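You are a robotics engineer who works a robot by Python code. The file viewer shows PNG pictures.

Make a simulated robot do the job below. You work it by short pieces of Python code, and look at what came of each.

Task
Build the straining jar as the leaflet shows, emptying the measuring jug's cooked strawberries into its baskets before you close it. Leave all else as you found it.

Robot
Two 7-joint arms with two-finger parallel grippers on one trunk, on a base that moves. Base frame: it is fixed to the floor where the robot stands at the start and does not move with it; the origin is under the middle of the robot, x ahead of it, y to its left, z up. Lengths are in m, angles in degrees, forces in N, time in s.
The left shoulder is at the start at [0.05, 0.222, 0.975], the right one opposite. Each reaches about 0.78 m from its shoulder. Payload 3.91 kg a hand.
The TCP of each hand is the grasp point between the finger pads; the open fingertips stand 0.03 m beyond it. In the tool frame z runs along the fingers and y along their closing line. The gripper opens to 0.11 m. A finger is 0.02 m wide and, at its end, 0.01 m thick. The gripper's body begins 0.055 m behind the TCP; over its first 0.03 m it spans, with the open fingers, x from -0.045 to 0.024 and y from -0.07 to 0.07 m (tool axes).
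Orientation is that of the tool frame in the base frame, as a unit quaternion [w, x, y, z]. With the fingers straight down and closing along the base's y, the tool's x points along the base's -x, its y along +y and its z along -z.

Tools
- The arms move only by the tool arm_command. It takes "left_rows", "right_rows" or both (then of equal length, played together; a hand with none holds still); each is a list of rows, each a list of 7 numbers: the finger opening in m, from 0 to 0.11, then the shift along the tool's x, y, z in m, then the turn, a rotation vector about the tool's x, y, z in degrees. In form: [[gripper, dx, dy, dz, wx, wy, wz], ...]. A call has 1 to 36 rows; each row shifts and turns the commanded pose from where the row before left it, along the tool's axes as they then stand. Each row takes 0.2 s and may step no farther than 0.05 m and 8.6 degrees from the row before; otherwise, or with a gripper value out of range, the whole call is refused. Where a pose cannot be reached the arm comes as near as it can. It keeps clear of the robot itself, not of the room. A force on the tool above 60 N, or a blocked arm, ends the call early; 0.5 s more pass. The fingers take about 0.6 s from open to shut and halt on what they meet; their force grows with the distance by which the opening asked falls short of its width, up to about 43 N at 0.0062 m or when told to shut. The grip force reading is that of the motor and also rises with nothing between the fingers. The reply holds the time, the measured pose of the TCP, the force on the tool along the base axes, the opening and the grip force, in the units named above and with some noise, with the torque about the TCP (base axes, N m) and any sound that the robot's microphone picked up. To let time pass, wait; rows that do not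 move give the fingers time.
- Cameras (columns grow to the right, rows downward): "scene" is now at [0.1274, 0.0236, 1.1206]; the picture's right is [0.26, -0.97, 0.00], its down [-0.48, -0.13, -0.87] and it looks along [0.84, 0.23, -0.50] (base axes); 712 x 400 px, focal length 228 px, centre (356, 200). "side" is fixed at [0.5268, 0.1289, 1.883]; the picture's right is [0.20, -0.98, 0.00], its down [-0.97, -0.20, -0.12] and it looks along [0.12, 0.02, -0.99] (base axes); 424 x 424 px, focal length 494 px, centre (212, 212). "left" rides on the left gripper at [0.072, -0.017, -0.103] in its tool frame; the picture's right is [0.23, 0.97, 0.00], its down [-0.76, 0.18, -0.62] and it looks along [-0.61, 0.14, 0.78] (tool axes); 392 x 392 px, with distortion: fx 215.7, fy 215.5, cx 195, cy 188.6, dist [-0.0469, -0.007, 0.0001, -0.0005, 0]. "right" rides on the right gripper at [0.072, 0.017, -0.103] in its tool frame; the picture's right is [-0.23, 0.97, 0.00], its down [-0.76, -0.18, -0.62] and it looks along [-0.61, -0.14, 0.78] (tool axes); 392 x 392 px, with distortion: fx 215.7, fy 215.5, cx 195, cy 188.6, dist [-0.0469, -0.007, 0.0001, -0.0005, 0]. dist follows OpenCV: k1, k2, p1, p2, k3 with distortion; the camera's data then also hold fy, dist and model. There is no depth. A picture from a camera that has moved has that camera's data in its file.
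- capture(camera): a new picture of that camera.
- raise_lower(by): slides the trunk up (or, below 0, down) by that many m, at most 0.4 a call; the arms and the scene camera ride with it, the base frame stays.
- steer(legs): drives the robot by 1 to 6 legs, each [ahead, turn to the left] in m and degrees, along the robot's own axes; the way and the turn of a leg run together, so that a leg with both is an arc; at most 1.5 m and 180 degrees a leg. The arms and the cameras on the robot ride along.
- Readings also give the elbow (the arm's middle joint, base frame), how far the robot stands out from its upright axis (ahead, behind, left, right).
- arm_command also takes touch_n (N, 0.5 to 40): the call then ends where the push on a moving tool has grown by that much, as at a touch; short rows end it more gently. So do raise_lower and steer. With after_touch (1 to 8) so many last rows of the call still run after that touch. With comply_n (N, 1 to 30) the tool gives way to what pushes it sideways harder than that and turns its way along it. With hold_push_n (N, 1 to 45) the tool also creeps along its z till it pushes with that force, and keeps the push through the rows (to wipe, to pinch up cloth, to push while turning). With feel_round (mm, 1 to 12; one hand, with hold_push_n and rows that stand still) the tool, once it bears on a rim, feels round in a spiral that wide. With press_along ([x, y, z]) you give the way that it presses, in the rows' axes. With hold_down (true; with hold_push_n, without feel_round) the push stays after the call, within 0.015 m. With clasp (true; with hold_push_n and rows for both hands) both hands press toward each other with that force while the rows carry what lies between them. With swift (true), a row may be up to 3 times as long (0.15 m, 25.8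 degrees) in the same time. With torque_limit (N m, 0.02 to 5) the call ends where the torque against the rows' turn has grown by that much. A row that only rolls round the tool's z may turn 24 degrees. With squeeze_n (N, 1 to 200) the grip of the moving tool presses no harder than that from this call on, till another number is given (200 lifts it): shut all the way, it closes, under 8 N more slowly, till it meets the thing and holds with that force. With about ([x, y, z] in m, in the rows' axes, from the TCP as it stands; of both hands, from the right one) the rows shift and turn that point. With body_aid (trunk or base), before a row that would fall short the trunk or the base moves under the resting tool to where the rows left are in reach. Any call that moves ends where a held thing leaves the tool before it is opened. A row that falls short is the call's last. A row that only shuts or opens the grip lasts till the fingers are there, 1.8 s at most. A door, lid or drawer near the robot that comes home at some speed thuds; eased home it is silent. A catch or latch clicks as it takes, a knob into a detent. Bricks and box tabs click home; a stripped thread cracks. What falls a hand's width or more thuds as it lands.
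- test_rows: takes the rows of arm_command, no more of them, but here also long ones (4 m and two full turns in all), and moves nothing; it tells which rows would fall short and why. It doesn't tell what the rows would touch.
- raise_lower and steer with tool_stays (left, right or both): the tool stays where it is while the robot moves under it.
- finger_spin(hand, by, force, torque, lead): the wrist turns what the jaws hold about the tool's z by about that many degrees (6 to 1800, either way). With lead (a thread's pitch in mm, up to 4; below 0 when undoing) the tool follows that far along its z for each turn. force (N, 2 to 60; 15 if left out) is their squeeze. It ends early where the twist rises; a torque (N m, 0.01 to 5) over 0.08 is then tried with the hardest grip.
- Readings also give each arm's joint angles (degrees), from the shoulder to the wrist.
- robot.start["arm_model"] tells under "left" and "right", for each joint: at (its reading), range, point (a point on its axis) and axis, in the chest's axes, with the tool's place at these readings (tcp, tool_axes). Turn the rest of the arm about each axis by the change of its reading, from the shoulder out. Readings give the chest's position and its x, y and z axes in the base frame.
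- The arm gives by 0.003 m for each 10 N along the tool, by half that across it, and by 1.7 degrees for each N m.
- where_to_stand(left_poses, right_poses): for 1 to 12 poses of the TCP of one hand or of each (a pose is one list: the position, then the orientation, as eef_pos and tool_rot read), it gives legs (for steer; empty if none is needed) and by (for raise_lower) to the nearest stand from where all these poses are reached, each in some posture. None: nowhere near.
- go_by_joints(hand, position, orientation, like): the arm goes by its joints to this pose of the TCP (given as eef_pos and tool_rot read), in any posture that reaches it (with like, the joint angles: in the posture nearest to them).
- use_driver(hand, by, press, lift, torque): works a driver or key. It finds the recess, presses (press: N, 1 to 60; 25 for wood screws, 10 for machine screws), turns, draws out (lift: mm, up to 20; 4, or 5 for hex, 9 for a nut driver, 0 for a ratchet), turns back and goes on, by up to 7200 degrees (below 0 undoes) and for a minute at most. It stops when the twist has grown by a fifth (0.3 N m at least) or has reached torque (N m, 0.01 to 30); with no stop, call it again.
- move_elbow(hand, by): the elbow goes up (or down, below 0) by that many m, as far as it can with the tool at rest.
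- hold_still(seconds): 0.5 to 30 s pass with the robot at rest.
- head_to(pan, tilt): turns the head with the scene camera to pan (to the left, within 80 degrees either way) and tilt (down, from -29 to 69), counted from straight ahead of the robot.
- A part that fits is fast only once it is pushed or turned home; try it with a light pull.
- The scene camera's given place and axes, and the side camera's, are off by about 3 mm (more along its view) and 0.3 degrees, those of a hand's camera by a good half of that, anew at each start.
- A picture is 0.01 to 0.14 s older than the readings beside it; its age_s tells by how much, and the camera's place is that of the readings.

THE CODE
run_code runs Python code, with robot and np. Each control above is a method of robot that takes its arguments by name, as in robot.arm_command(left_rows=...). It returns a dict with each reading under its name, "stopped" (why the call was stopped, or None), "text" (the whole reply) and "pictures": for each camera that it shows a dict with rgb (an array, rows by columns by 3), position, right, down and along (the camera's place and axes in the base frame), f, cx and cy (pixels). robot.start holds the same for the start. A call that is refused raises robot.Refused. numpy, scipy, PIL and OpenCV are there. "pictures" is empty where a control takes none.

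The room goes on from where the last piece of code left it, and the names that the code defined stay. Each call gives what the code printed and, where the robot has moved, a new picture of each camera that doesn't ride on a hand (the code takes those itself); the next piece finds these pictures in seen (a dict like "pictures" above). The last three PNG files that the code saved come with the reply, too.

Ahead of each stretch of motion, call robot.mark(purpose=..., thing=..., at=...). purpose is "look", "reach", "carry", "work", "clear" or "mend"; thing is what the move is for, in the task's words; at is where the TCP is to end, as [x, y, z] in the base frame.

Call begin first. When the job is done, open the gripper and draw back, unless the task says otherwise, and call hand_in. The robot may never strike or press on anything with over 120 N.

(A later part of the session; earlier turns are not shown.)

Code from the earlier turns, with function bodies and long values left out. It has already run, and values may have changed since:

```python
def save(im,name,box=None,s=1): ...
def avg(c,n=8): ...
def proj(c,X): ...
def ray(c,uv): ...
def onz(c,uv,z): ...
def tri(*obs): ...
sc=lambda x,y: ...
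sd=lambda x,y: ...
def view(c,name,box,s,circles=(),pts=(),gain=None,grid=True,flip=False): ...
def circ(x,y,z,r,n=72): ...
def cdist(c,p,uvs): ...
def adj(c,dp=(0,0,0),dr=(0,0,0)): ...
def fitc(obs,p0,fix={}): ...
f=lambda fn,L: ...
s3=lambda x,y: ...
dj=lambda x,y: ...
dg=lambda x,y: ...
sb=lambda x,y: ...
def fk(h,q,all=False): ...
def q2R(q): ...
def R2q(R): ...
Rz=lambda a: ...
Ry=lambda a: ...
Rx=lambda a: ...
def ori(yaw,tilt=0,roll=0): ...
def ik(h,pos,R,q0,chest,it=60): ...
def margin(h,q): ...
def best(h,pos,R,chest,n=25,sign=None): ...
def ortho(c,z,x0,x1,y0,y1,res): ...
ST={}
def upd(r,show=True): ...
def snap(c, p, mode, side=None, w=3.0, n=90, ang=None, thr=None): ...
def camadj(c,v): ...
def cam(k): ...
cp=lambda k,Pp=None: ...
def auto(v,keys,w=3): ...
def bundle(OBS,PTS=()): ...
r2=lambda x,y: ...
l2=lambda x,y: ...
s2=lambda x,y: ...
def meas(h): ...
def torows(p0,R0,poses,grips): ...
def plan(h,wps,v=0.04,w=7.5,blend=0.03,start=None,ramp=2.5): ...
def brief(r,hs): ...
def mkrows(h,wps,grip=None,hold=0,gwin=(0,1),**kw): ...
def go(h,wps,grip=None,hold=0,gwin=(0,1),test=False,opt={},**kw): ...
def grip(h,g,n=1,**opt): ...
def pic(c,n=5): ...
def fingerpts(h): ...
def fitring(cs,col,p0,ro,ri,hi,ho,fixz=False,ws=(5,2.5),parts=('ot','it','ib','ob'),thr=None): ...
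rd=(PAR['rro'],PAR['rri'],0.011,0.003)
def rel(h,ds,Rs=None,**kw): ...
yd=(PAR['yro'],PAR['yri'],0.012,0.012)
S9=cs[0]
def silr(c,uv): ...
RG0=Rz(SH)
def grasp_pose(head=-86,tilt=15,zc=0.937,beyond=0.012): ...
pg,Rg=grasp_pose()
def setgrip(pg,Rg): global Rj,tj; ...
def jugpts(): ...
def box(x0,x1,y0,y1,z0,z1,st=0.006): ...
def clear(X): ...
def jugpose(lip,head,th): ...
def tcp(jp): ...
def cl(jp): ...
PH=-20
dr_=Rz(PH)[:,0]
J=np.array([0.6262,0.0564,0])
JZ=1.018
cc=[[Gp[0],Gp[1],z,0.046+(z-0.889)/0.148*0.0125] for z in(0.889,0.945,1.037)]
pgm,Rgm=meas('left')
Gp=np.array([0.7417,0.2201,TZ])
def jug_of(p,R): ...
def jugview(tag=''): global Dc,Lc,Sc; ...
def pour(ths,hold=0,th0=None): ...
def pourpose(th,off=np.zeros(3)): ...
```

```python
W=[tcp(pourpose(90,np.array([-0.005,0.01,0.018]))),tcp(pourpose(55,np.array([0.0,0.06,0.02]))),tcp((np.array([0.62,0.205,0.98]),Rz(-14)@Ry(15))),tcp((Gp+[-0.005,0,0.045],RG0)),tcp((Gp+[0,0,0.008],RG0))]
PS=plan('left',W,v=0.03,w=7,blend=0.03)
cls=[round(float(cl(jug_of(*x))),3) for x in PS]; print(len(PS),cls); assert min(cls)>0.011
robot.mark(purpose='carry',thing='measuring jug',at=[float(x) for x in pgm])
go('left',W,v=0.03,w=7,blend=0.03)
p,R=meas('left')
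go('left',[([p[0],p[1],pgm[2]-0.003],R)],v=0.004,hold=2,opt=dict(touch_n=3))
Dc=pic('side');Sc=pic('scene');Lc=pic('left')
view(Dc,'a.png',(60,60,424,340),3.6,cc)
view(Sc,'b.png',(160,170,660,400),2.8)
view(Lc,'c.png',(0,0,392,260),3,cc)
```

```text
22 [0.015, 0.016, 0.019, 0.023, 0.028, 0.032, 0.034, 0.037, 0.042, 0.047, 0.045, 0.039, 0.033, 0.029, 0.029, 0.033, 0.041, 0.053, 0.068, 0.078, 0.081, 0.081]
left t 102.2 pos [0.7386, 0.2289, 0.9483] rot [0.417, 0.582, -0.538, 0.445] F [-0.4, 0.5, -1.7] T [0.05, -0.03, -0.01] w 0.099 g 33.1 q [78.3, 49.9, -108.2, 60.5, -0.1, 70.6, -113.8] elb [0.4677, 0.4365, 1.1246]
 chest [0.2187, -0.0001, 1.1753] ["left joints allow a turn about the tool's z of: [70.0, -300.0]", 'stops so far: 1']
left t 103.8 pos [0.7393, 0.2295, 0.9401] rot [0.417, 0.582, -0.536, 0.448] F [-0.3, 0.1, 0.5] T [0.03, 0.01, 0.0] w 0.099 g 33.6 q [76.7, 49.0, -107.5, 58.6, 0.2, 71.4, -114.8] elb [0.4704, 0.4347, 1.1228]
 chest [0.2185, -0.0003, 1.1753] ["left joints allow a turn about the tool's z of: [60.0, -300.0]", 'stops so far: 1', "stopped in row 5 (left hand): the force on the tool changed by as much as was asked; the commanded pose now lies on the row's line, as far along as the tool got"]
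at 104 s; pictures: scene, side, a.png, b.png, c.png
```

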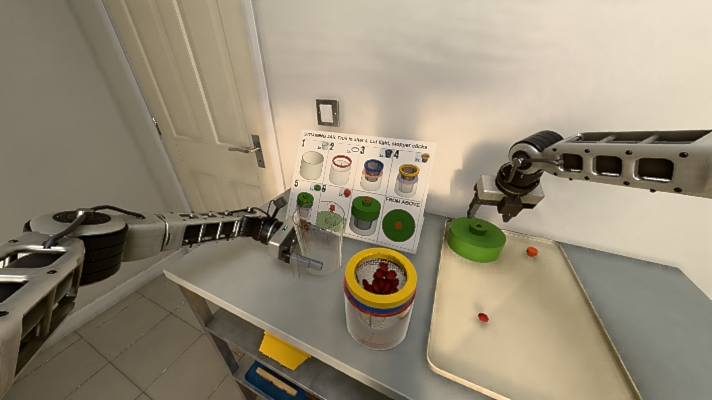

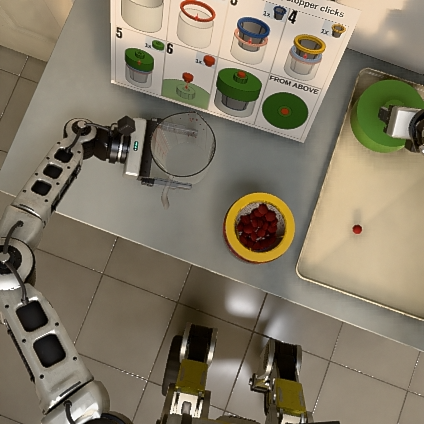

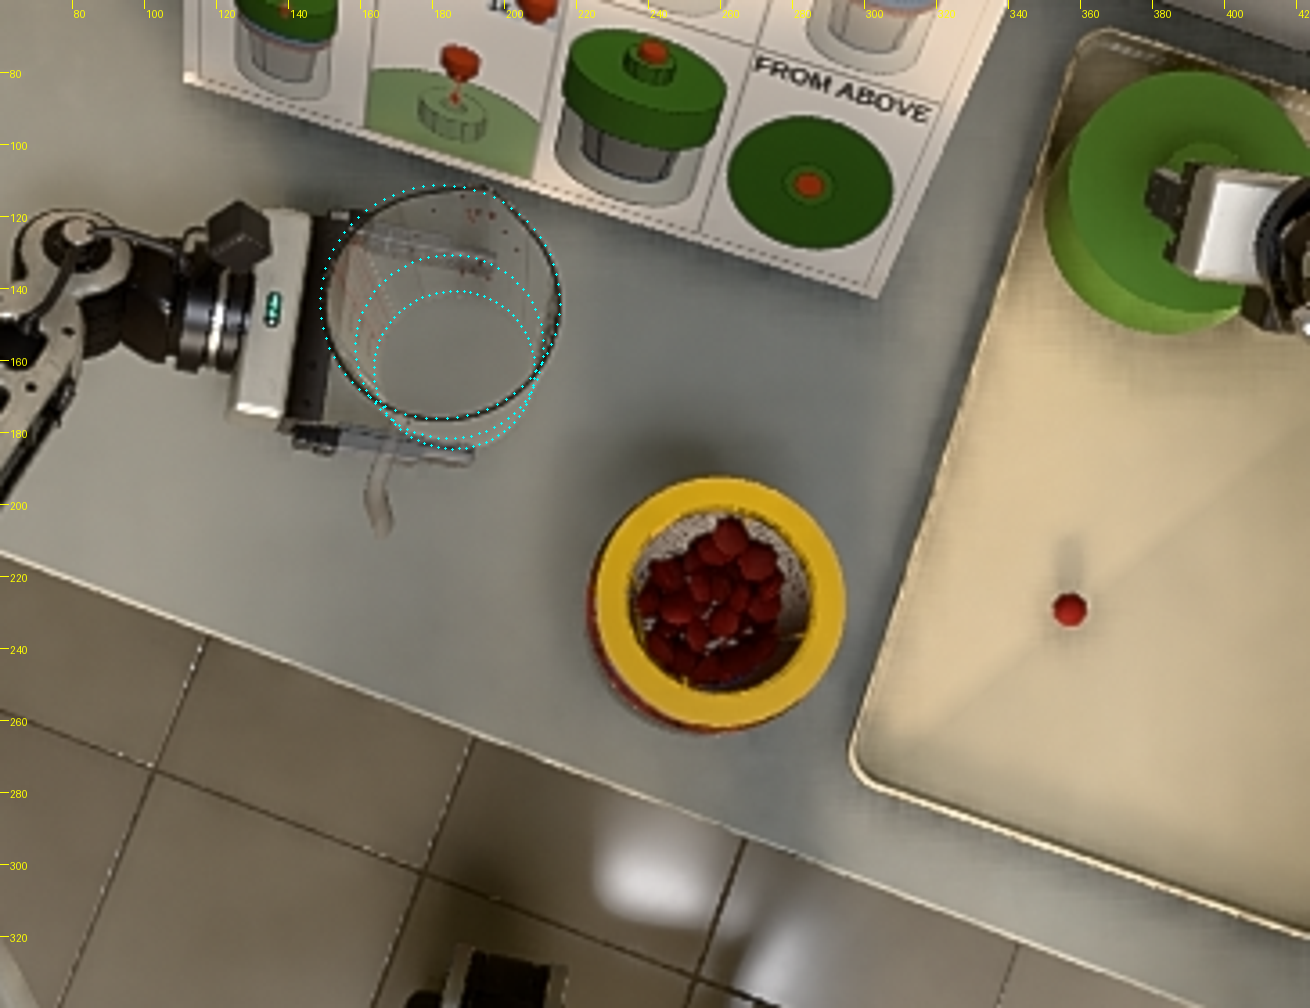

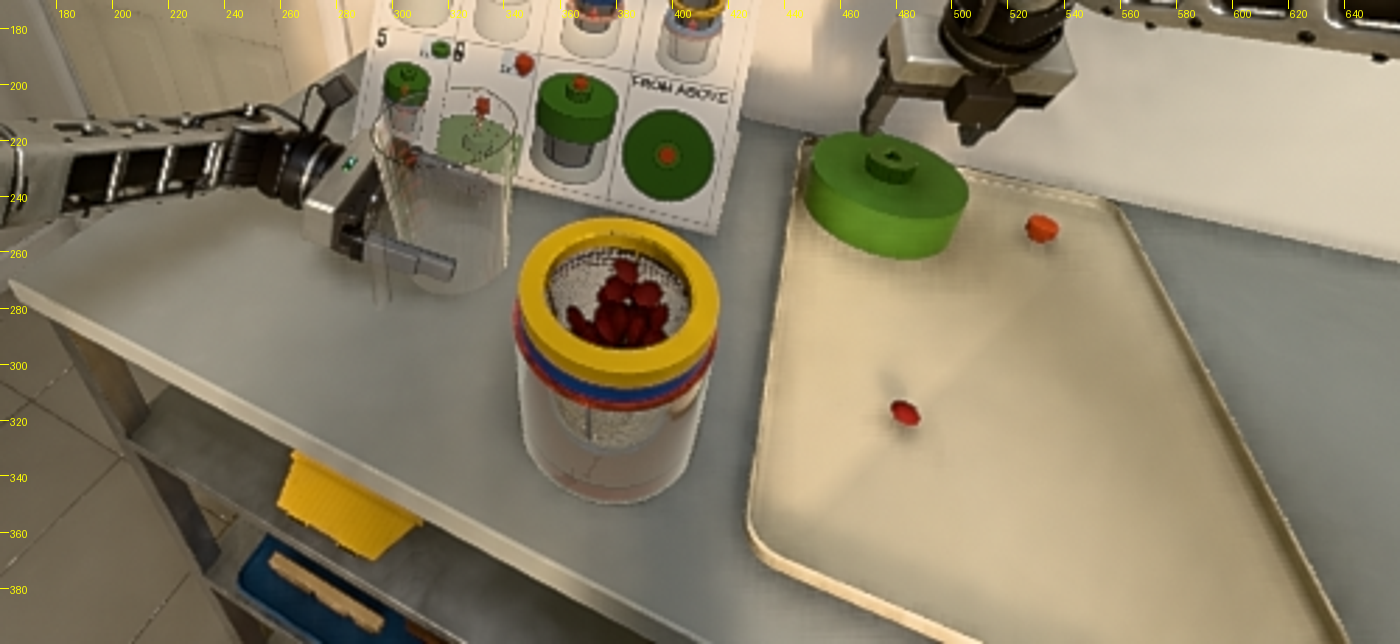

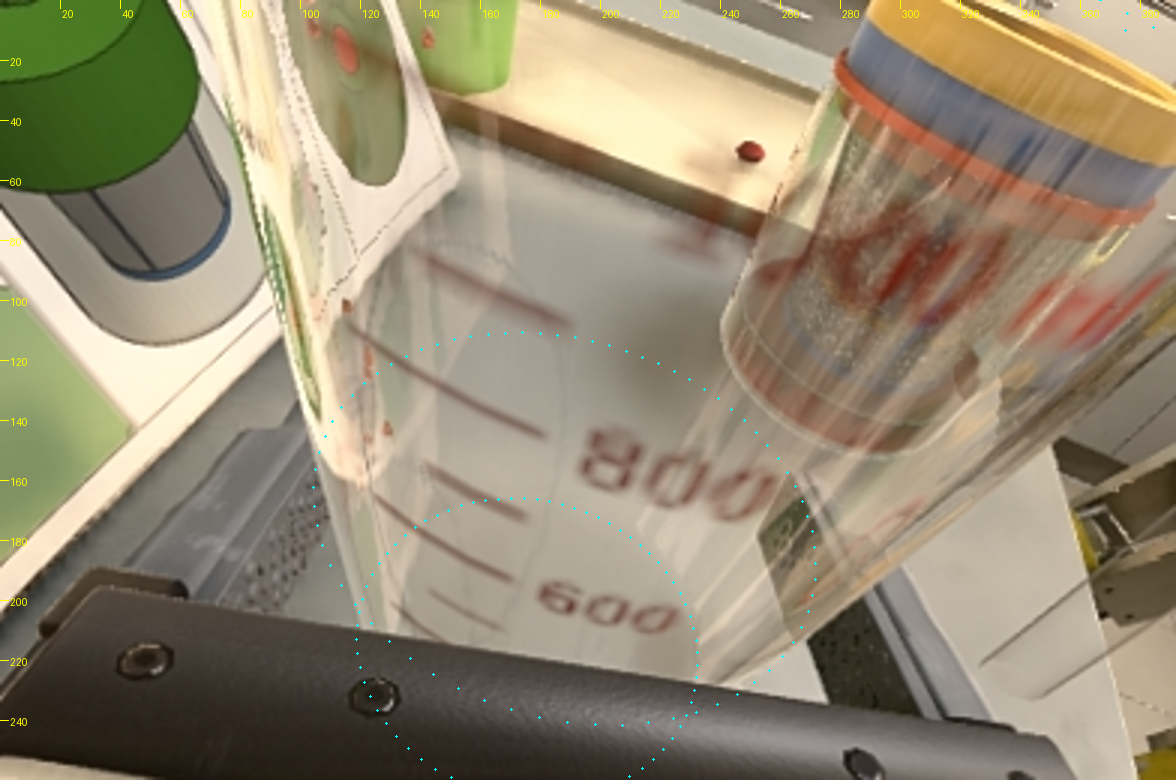

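```python
robot.mark(purpose='clear',thing='measuring jug',at=[float(x) for x in pgm-Rg[:,2]*0.1])
grip('left',0.11)
p,R=meas('left')
go('left',[(p-R[:,2]*0.10,R)],v=0.025)
B,e=tri((Dc,(357.3,229.3)),(Sc,(160+905/2.8,170+413/2.8))); print(B,e)
RB=ori(0,0,180)
robot.mark(purpose='mend',thing='stray strawberry on the tray',at=[float(B[0]),float(B[1]),0.9235])
go('right',[([B[0]+0.01,B[1],1.0],RB),([B[0],B[1],0.955],RB)],grip=0.042,gwin=(0.1,0.7),v=0.035,blend=0.025)
Rc=pic('right');Dc=pic('side');Sc=pic('scene')
view(Rc,'a.png',(0,0,392,260),3.6,[[*B,0.0095]],fingerpts('right'))
view(Sc,'b.png',(330,230,430,360),8)
print(fitring([Sc,Dc],'yel',[J[0],J[1],1.018],*yd,ws=(3,2)))
```

```text
left t 104.3 pos [0.7393, 0.2294, 0.9401] rot [0.417, 0.582, -0.536, 0.447] F [0.1, 0.5, 0.2] T [0.01, -0.02, -0.05] w 0.11 g 0.0 q [76.7, 49.0, -107.6, 58.7, 0.2, 71.4, -114.8] elb [0.4704, 0.4347, 1.1228]
 chest [0.2186, -0.0002, 1.1753] ['left_mean force: [0.11, 0.4, 0.34]', 'right_mean force: [0.26, 0.08, 0.18]', "left joints allow a turn about the tool's z of: [60.0, -300.0]", 'stops so far: 1']
left t 105.9 pos [0.7323, 0.3248, 0.9639] rot [0.417, 0.582, -0.536, 0.448] F [-0.4, 0.2, 0.5] T [0.01, 0.0, 0.0] w 0.11 g 0.0 q [76.5, 51.6, -105.3, 43.5, -2.0, 89.0, -114.0] elb [0.4618, 0.4478, 1.1238]
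 chest [0.2186, -0.0002, 1.1753] ["left joints allow a turn about the tool's z of: [60.0, -290.0]", 'stops so far: 1']
[ 0.6738 -0.1443  0.9012] [array([0.1, 0. ]), array([-0.1, -0. ])]
right t 108.1 pos [0.6732, -0.1439, 0.9557] rot [0.0, 1.0, -0.001, 0.001] F [-0.2, 0.4, 0.0] T [0.02, 0.01, -0.01] w 0.0427 g 0.2 q [112.4, 29.9, -126.2, 98.2, -72.6, 64.1, 58.2] elb [0.5176, -0.3566, 1.2671]
 chest [0.2173, -0.0, 1.1761] ["right joints allow a turn about the tool's z of: [120.0, -230.0]", 'stops so far: 1']
(array([0.6272, 0.0563, 1.0181]), 0.2, 287)
at 108 s; pictures: scene, side, a.png, b.png
```

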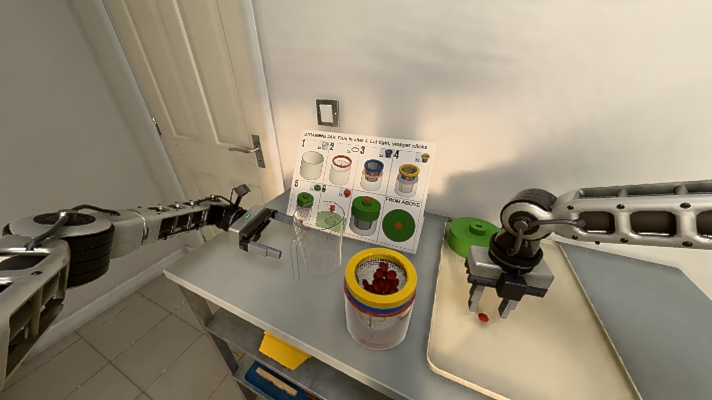

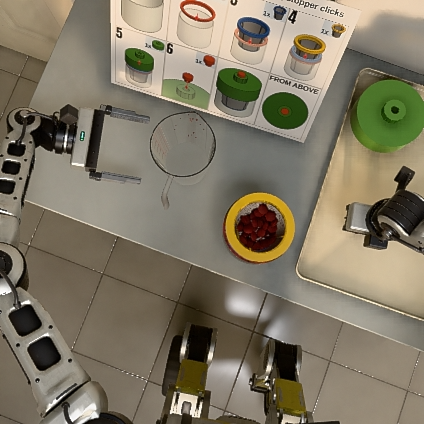

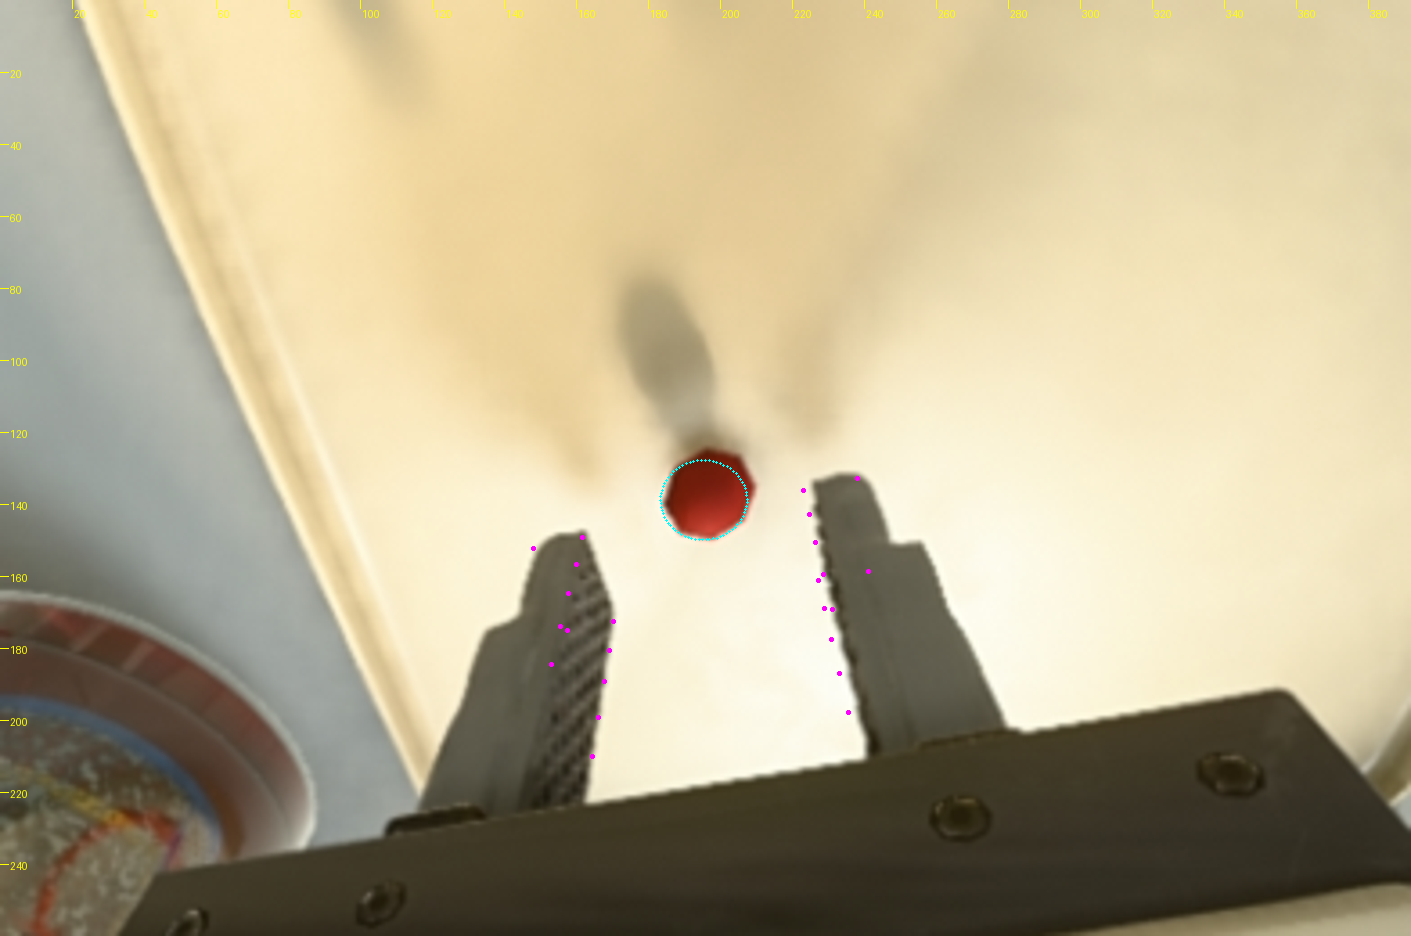

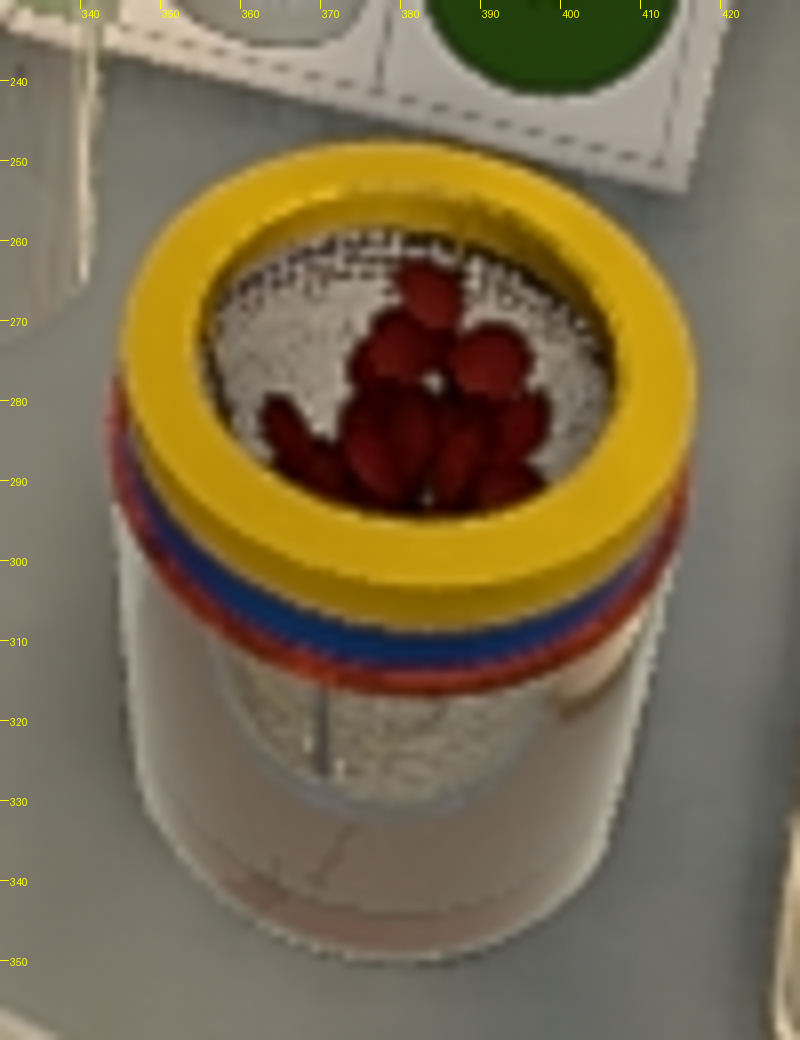

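```python
go('right',[([0.6743,-0.1446,0.9243],RB)],v=0.012)
grip('right',0.0,squeeze_n=3)
Rc=pic('right',3)
view(Rc,'a.png',(110,80,290,230),5)
```

```text
right t 109.4 pos [0.6734, -0.1448, 0.9242] rot [0.0, 1.0, -0.001, 0.001] F [0.0, 1.0, -0.8] T [-0.01, 0.03, 0.03] w 0.0427 g 0.0 q [107.9, 29.6, -126.2, 97.0, -76.3, 62.1, 59.1] elb [0.5242, -0.3554, 1.2452]
 chest [0.217, 0.0003, 1.1738] ["right joints allow a turn about the tool's z of: [120.0, -230.0]", 'stops so far: 1']
right t 114.6 pos [0.6736, -0.1448, 0.924] rot [0.002, 1.0, 0.0, -0.002] F [0.9, -0.5, -0.1] T [-0.01, 0.01, -0.01] w 0.0149 g 2.7 q [107.6, 29.4, -126.0, 96.6, -75.9, 62.5, 58.7] elb [0.526, -0.351, 1.2428]
 chest [0.217, 0.0003, 1.1738] ['left_mean force: [0.0, -0.01, 0.11]', 'right_mean force: [-0.01, -0.08, -0.1]', "right joints allow a turn about the tool's z of: [120.0, -230.0]", 'stops so far: 1']
at 116 s; pictures: scene, side, a.png
```

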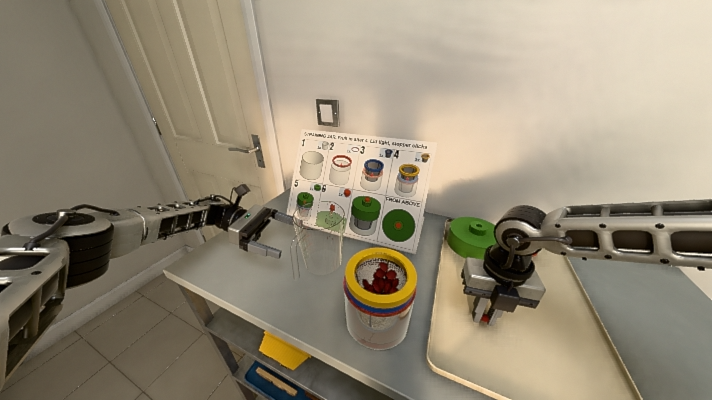

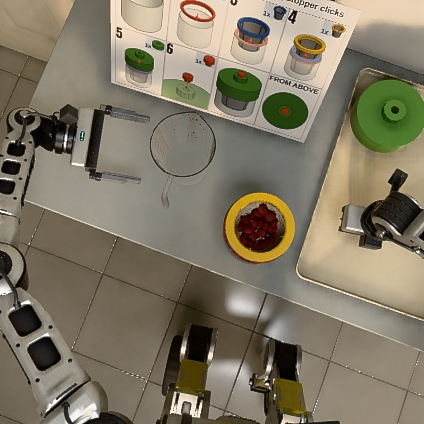

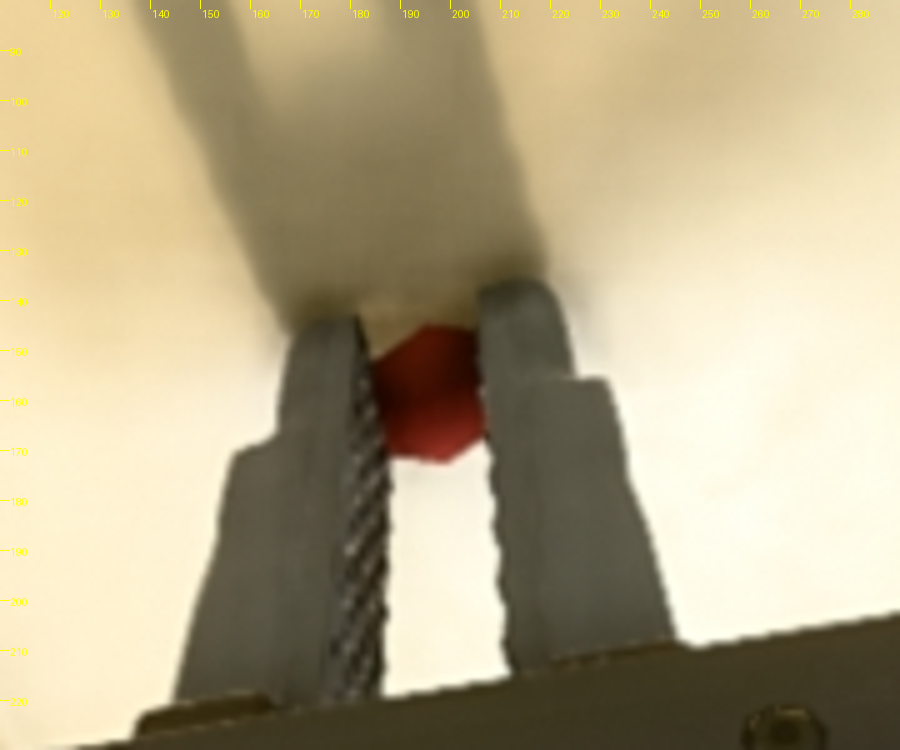

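```python
J=np.array([0.6272,0.0564,0])
robot.mark(purpose='mend',thing='stray strawberry into the baskets',at=[0.623,0.0564,1.037])
go('right',[([0.668,-0.125,1.085],RB),([0.623,J[1],1.085],RB),([0.623,J[1],1.037],RB)],v=0.03,blend=0.025)
Rc=pic('right',2)
view(Rc,'a.png',(0,0,392,260),3.2)
```

```text
right t 120.0 pos [0.6243, 0.0555, 1.038] rot [0.0, 1.0, -0.001, 0.0] F [0.3, -0.7, -0.1] T [-0.02, 0.06, -0.02] w 0.0149 g 2.3 q [117.6, 0.8, -112.6, 86.3, -59.5, 72.3, 75.2] elb [0.5354, -0.205, 1.3082]
 chest [0.2169, 0.0003, 1.1739] ["right joints allow a turn about the tool's z of: [120.0, -250.0]", 'stops so far: 1']
at 121 s; pictures: scene, side, a.png
```

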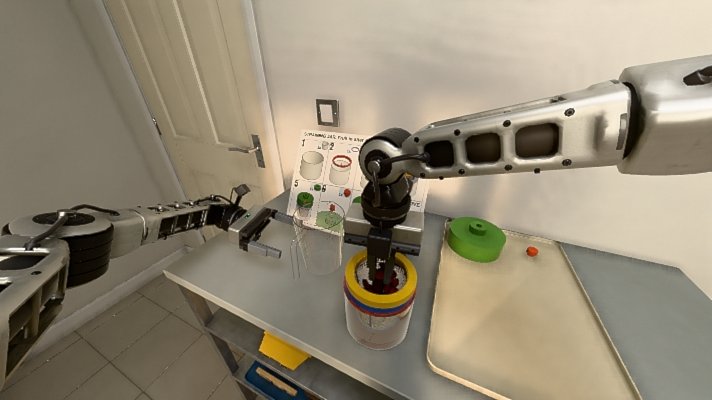

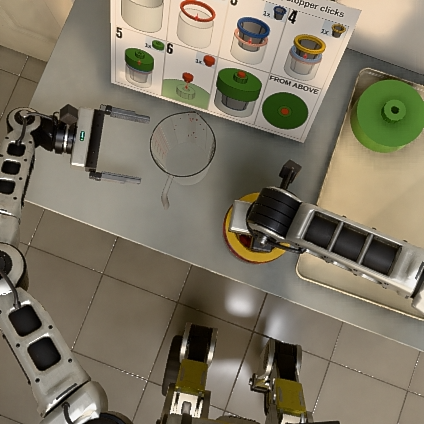

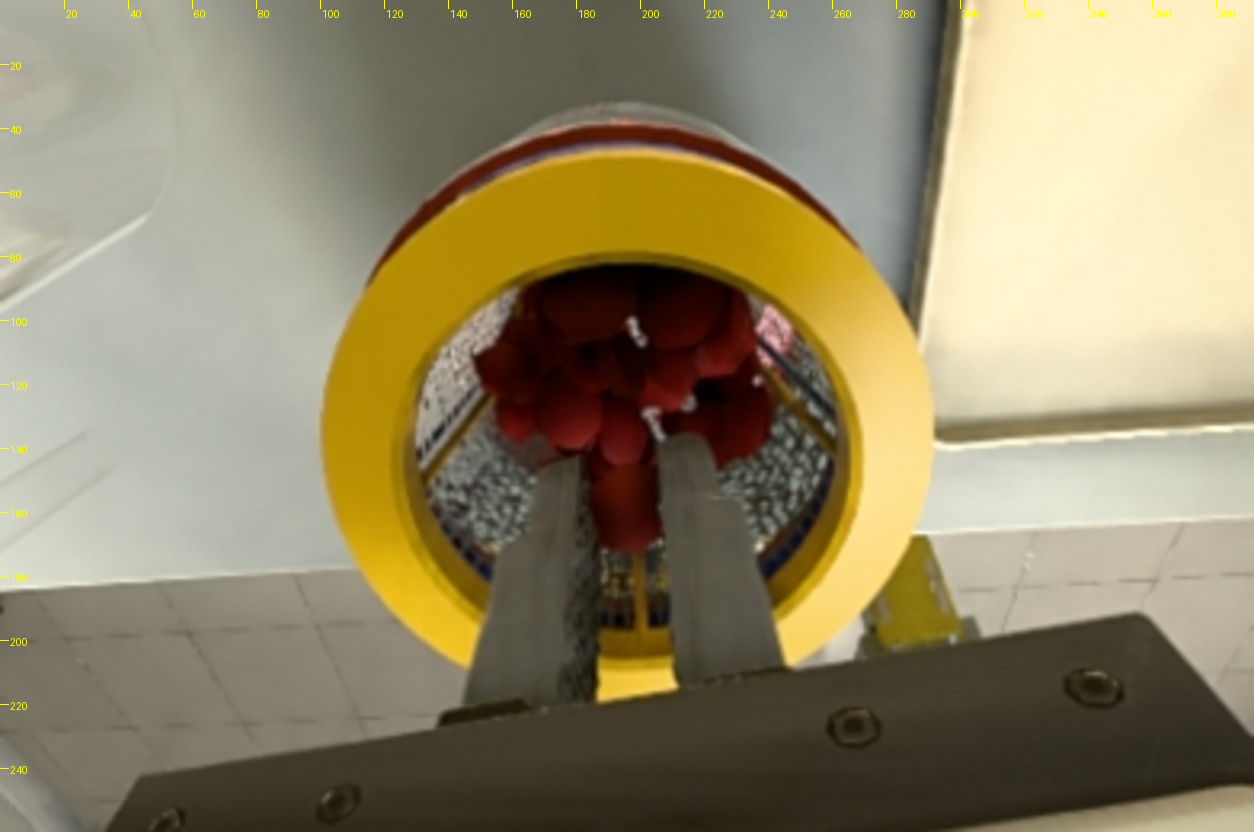

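```python
grip('right',0.03,squeeze_n=30)
Rc=pic('right',3);Lc=pic('left',3);Sc=pic('scene');Dc=pic('side')
view(Rc,'a.png',(0,0,392,260),2.6)
view(Lc,'b.png',(0,0,392,260),3)
view(cam('R9'),'c.png',(0,0,392,260),3.4)
print('hole',tri((cam('R7'),(1159/3.5,30+450/3.5)),(cam('R9'),(60+537/4,489/4)),(S9,(440+351/9,205+186/9)),(cam('D'),sd(1060,241)),(cam('S'),sc(390,102))))
def fitlid(cs,p0,ws=(4,2),fixz=False): return fitring(cs,'green',p0,0.0688,0.01,0.01,0.0465,parts=('ot','ob'),ws=ws,fixz=fixz,thr=6)
print(fitlid([Sc,Dc],cp('lot')[:3]))
```

```text
right t 124.1 pos [0.6242, 0.0556, 1.0381] rot [0.0, 1.0, 0.0, 0.0] F [0.0, 0.3, 1.0] T [0.02, 0.01, -0.02] w 0.0297 g 0.0 q [117.6, 0.8, -112.5, 86.3, -59.5, 72.3, 75.2] elb [0.5354, -0.205, 1.3082]
 chest [0.217, 0.0003, 1.1739] ['left_mean force: [-0.06, -0.02, 0.04]', 'right_mean force: [-0.14, 0.03, -0.09]', "right joints allow a turn about the tool's z of: [120.0, -250.0]", 'stops so far: 1']
hole (array([ 0.9114, -0.164 ,  0.957 ]), [array([-0.8,  0.4]), array([-0. ,  0.8]), array([-0.1,  0.1]), array([ 0.2, -0.6]), array([-0.1, -0.1])])
(array([ 0.9102, -0.1631,  0.9394]), 0.11, 146)
at 124 s; pictures: scene, side, a.png, b.png, c.png
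```

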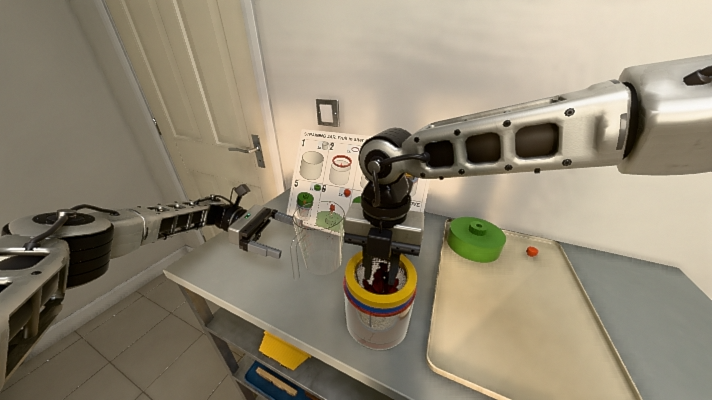

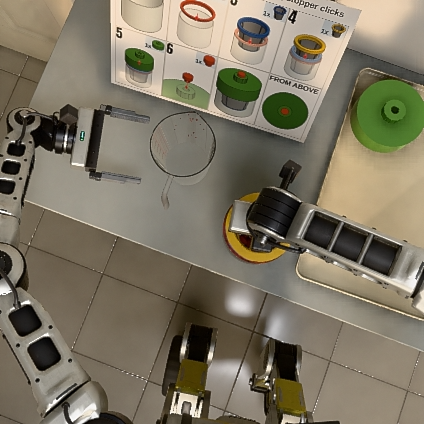

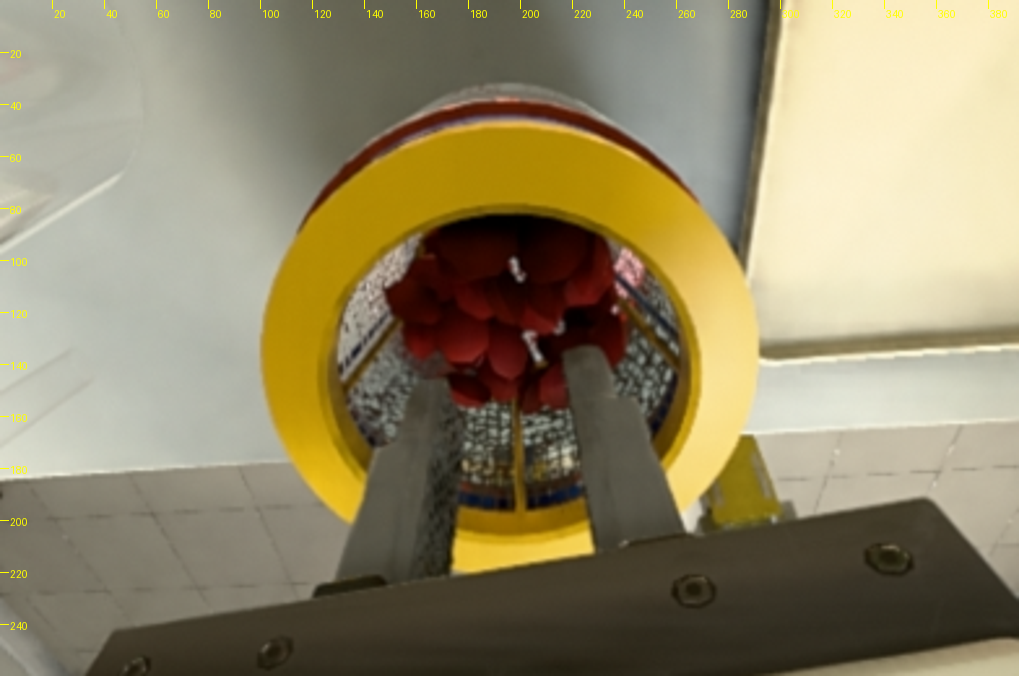

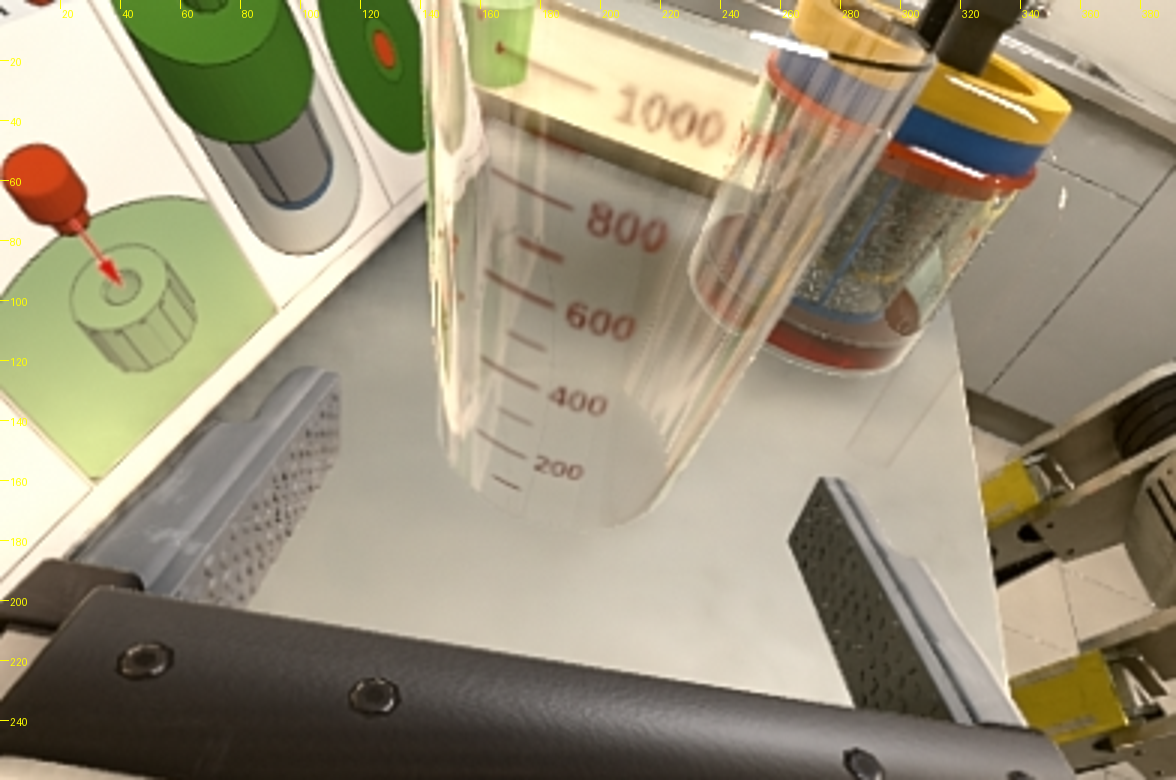

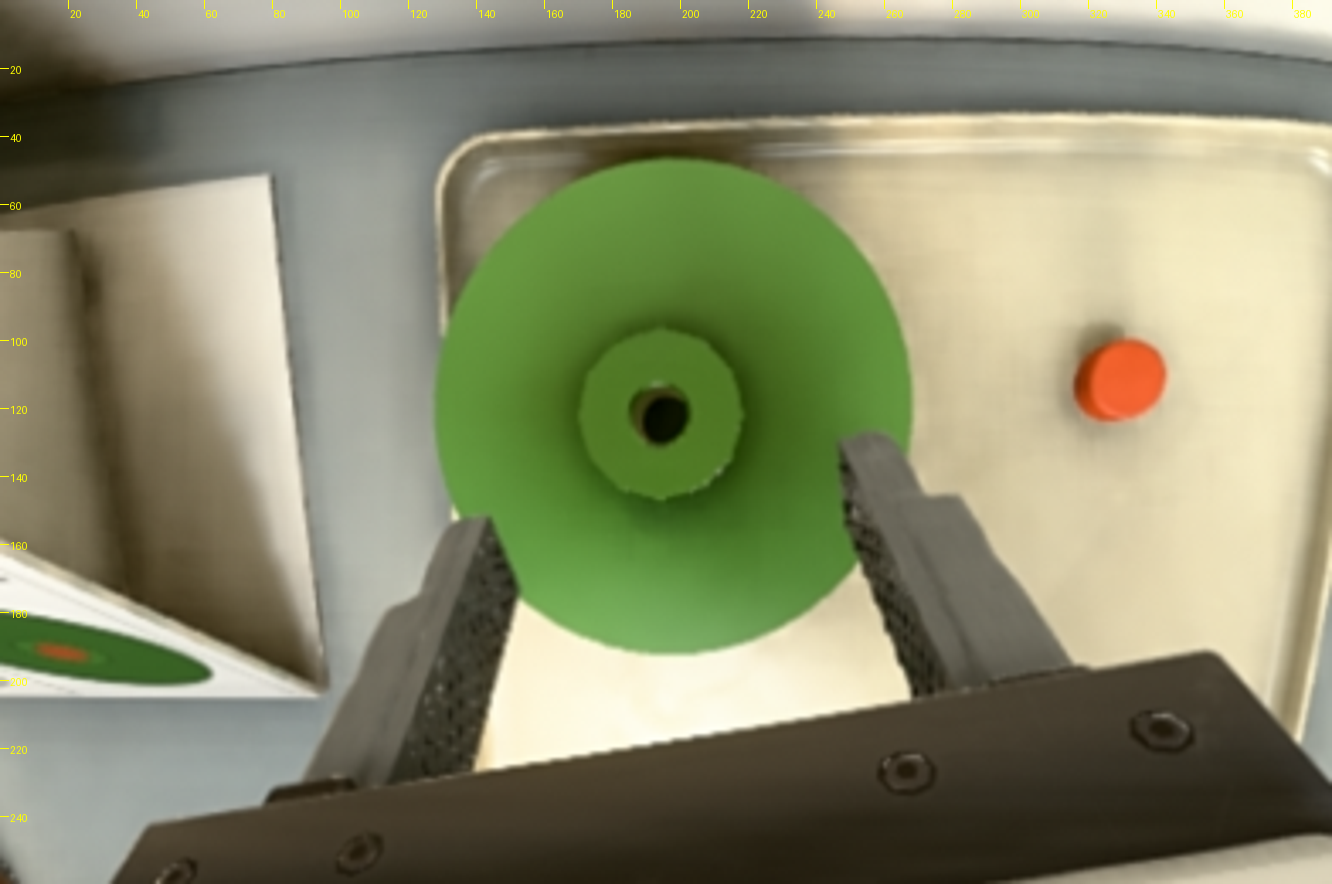

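```python
RL=ori(4,24,180); KN=np.array([0.9106,-0.1635,0.9457])
pl=KN+np.array([0.002,0,0])-RL[:,2]*0.03
robot.mark(purpose='reach',thing='green lid',at=[float(x) for x in pl])
p,_=meas('right')
W=[([p[0],p[1],1.095],RB),(pl+[-0.02,0,0.085],RL),(pl+[-0.003,0,0.025],RL)]
go('right',W+[(pl,RL)],grip=0.07,test=True)
go('right',W,grip=0.07,gwin=(0.25,0.7),blend=0.025)
Rc=pic('right',3);Sj=pic('scene',8);Dj=pic('side',8);Lj=pic('left',4)
view(Rc,'a.png',(0,0,392,260),3.2,[cp('lot'),[KN[0],KN[1],0.957,0.021]],fingerpts('right'))
print(fitlid([Rc],cp('lot')[:3]))
print('yel',fitring([Sj,Dj],'yel',[J[0],J[1],1.018],*yd,ws=(3,2)))
print('ring',fitring([Sj,Dj],'red',[J[0],J[1],0.9926],*rd,ws=(2,1.5),parts=('ob',),fixz=True))
view(Dj,'b.png',(215,180,305,270),8)
```

```text
15 every row is in reach
right t 127.5 pos [0.899, -0.1659, 0.9964] rot [-0.009, 0.978, 0.034, 0.208] F [-0.5, -0.6, -0.1] T [-0.04, 0.03, 0.01] w 0.07 g 0.1 q [99.7, 14.9, -117.2, 45.7, -76.2, 57.5, 26.3] elb [0.5558, -0.2803, 1.2155]
 chest [0.2171, 0.0003, 1.1743] ["right joints allow a turn about the tool's z of: [150.0, -200.0]", 'stops so far: 1']
(array([ 0.9111, -0.164 ,  0.939 ]), 0.09, 61)
yel (array([0.6271, 0.0563, 1.0181]), 0.2, 287)
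ring (array([0.6272, 0.0572, 0.9926]), 0.19, 34)
at 127 s; pictures: scene, side, a.png, b.png
```

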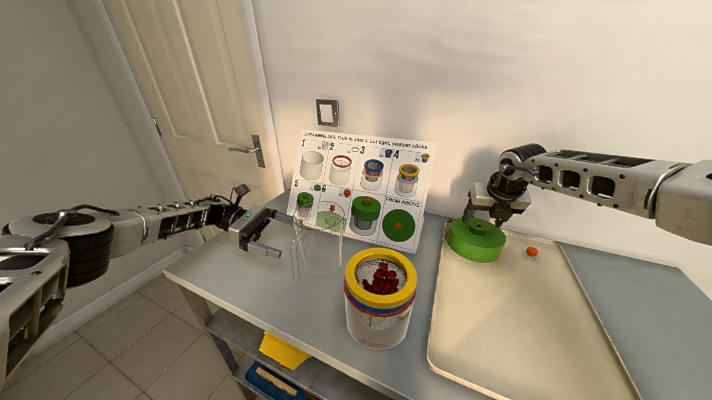

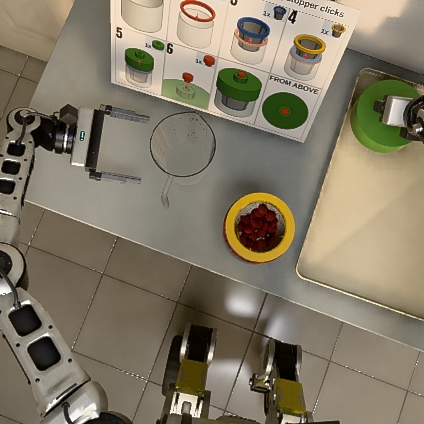

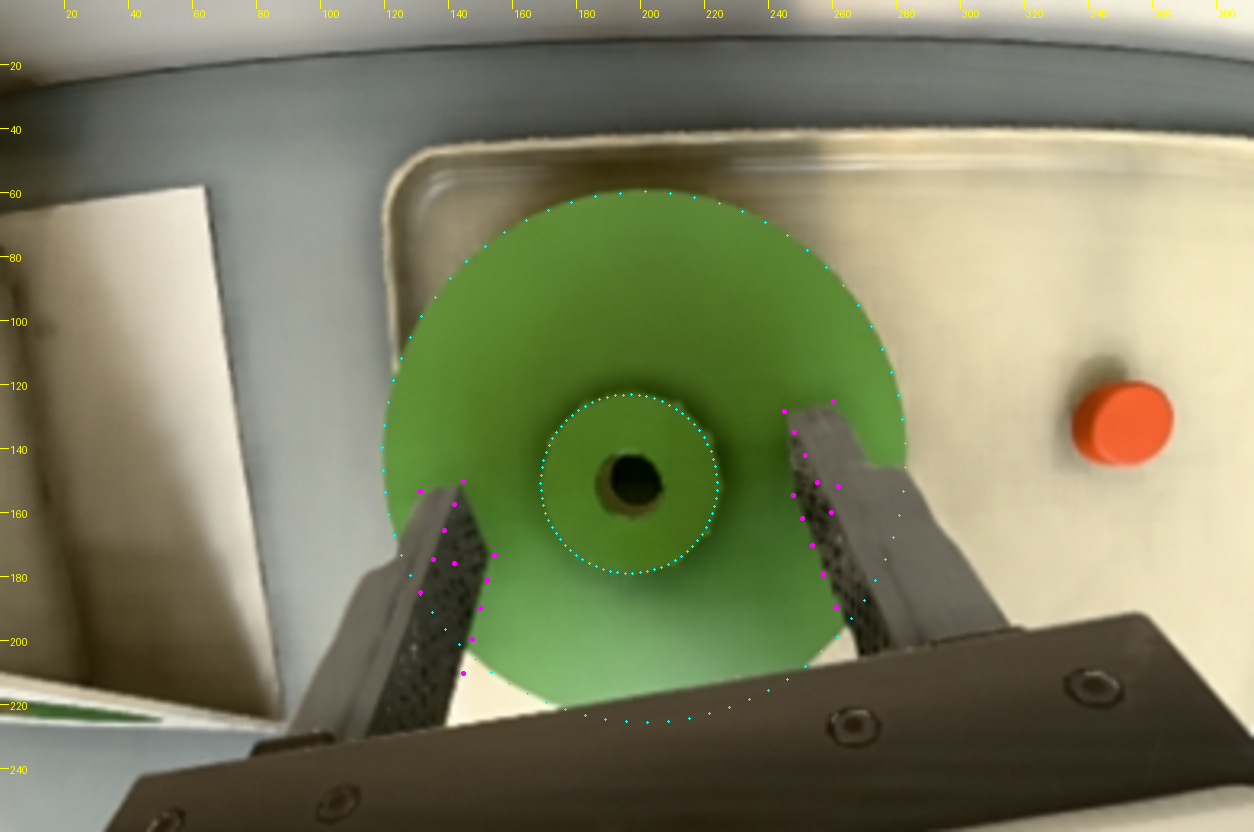

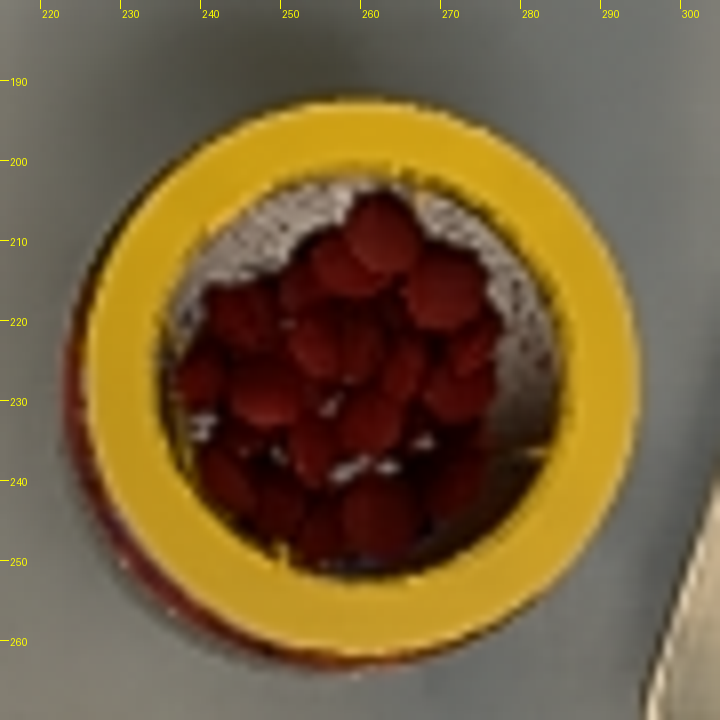

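```python
Rstop=Rc
go('right',[(pl+[0,0,0.0003],RL)],v=0.012)
grip('right',0.0,squeeze_n=32)
assert 0.035<ST['right_gripper_width']<0.048
p,R=meas('right'); lid0=fitlid([pic('scene',3),pic('side',3)],cp('lot')[:3])[0]; print(lid0)
off=p-np.array([lid0[0],lid0[1],0.9392]); J=np.array([0.6272,0.0569,0])
RJ=Rz(31)@R; pJ=J+[0,0,1.078]+Rz(31)@off
robot.mark(purpose='carry',thing='green lid',at=[float(pJ[0]),float(pJ[1]),1.058])
go('right',[(p+[-0.01,0,0.04],R),([0.78,-0.14,1.13],Rz(12)@R),(pJ+[0,0,0.022],RJ),(pJ,RJ)],v=0.033,blend=0.02)
Rc=pic('right',3);Sc=pic('scene');Dc=pic('side');Lc=pic('left')
pa=fitlid([Sc,Dc],[J[0],J[1],1.078]); print(pa,fitlid([Sc],pa[0]),fitlid([Dc],pa[0],fixz=True),fitlid([Rc],pa[0]))
q=pa[0]; cl_=[[*q,0.0688],[q[0],q[1],q[2]-0.0465,0.0688]]
view(Sc,'a.png',(320,190,445,360),6.5,cl_)
view(Dc,'b.png',(205,170,315,280),8,cl_)
view(Lc,'c.png',(200,0,392,140),5,cl_)
```

```text
right t 128.5 pos [0.8986, -0.1645, 0.974] rot [-0.008, 0.978, 0.033, 0.208] F [-0.3, 0.1, 0.6] T [-0.02, -0.02, 0.02] w 0.07 g 0.2 q [97.2, 14.2, -117.6, 44.8, -77.1, 55.3, 26.8] elb [0.5612, -0.2797, 1.2022]
 chest [0.2168, 0.0003, 1.1743] ["right joints allow a turn about the tool's z of: [150.0, -200.0]", 'stops so far: 1']
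right t 129.6 pos [0.8995, -0.1638, 0.9738] rot [-0.007, 0.977, 0.033, 0.209] F [0.3, -0.7, -0.5] T [0.04, 0.02, -0.01] w 0.0412 g 24.7 q [97.2, 14.2, -117.7, 45.0, -77.3, 55.3, 27.1] elb [0.5612, -0.2797, 1.2022]
 chest [0.217, 0.0003, 1.1743] ['left_mean force: [-0.07, 0.13, 0.01]', 'right_mean force: [-0.09, -0.27, -0.04]', "right joints allow a turn about the tool's z of: [150.0, -200.0]", 'stops so far: 1']
[ 0.91   -0.1618  0.9397]
right t 133.4 pos [0.6186, 0.0505, 1.1145] rot [-0.065, 0.933, 0.293, 0.2] F [0.8, 0.3, -1.3] T [-0.01, -0.02, 0.0] w 0.041 g 25.4 q [128.4, 13.0, -107.3, 106.2, -75.5, 59.3, 55.9] elb [0.5029, -0.2722, 1.3545]
 chest [0.217, 0.0003, 1.174] ["right joints allow a turn about the tool's z of: [170.0, -230.0]", 'stops so far: 1']
(array([0.6285, 0.0585, 1.0793]), 0.2, 86) (array([0.6285, 0.0583, 1.0794]), 0.29, 55) (array([0.6283, 0.0588, 1.0793]), 0.1, 30) (array([0.629 , 0.0583, 1.081 ]), 0.11, 60)
at 133 s; pictures: scene, side, a.png, b.png, c.png
```

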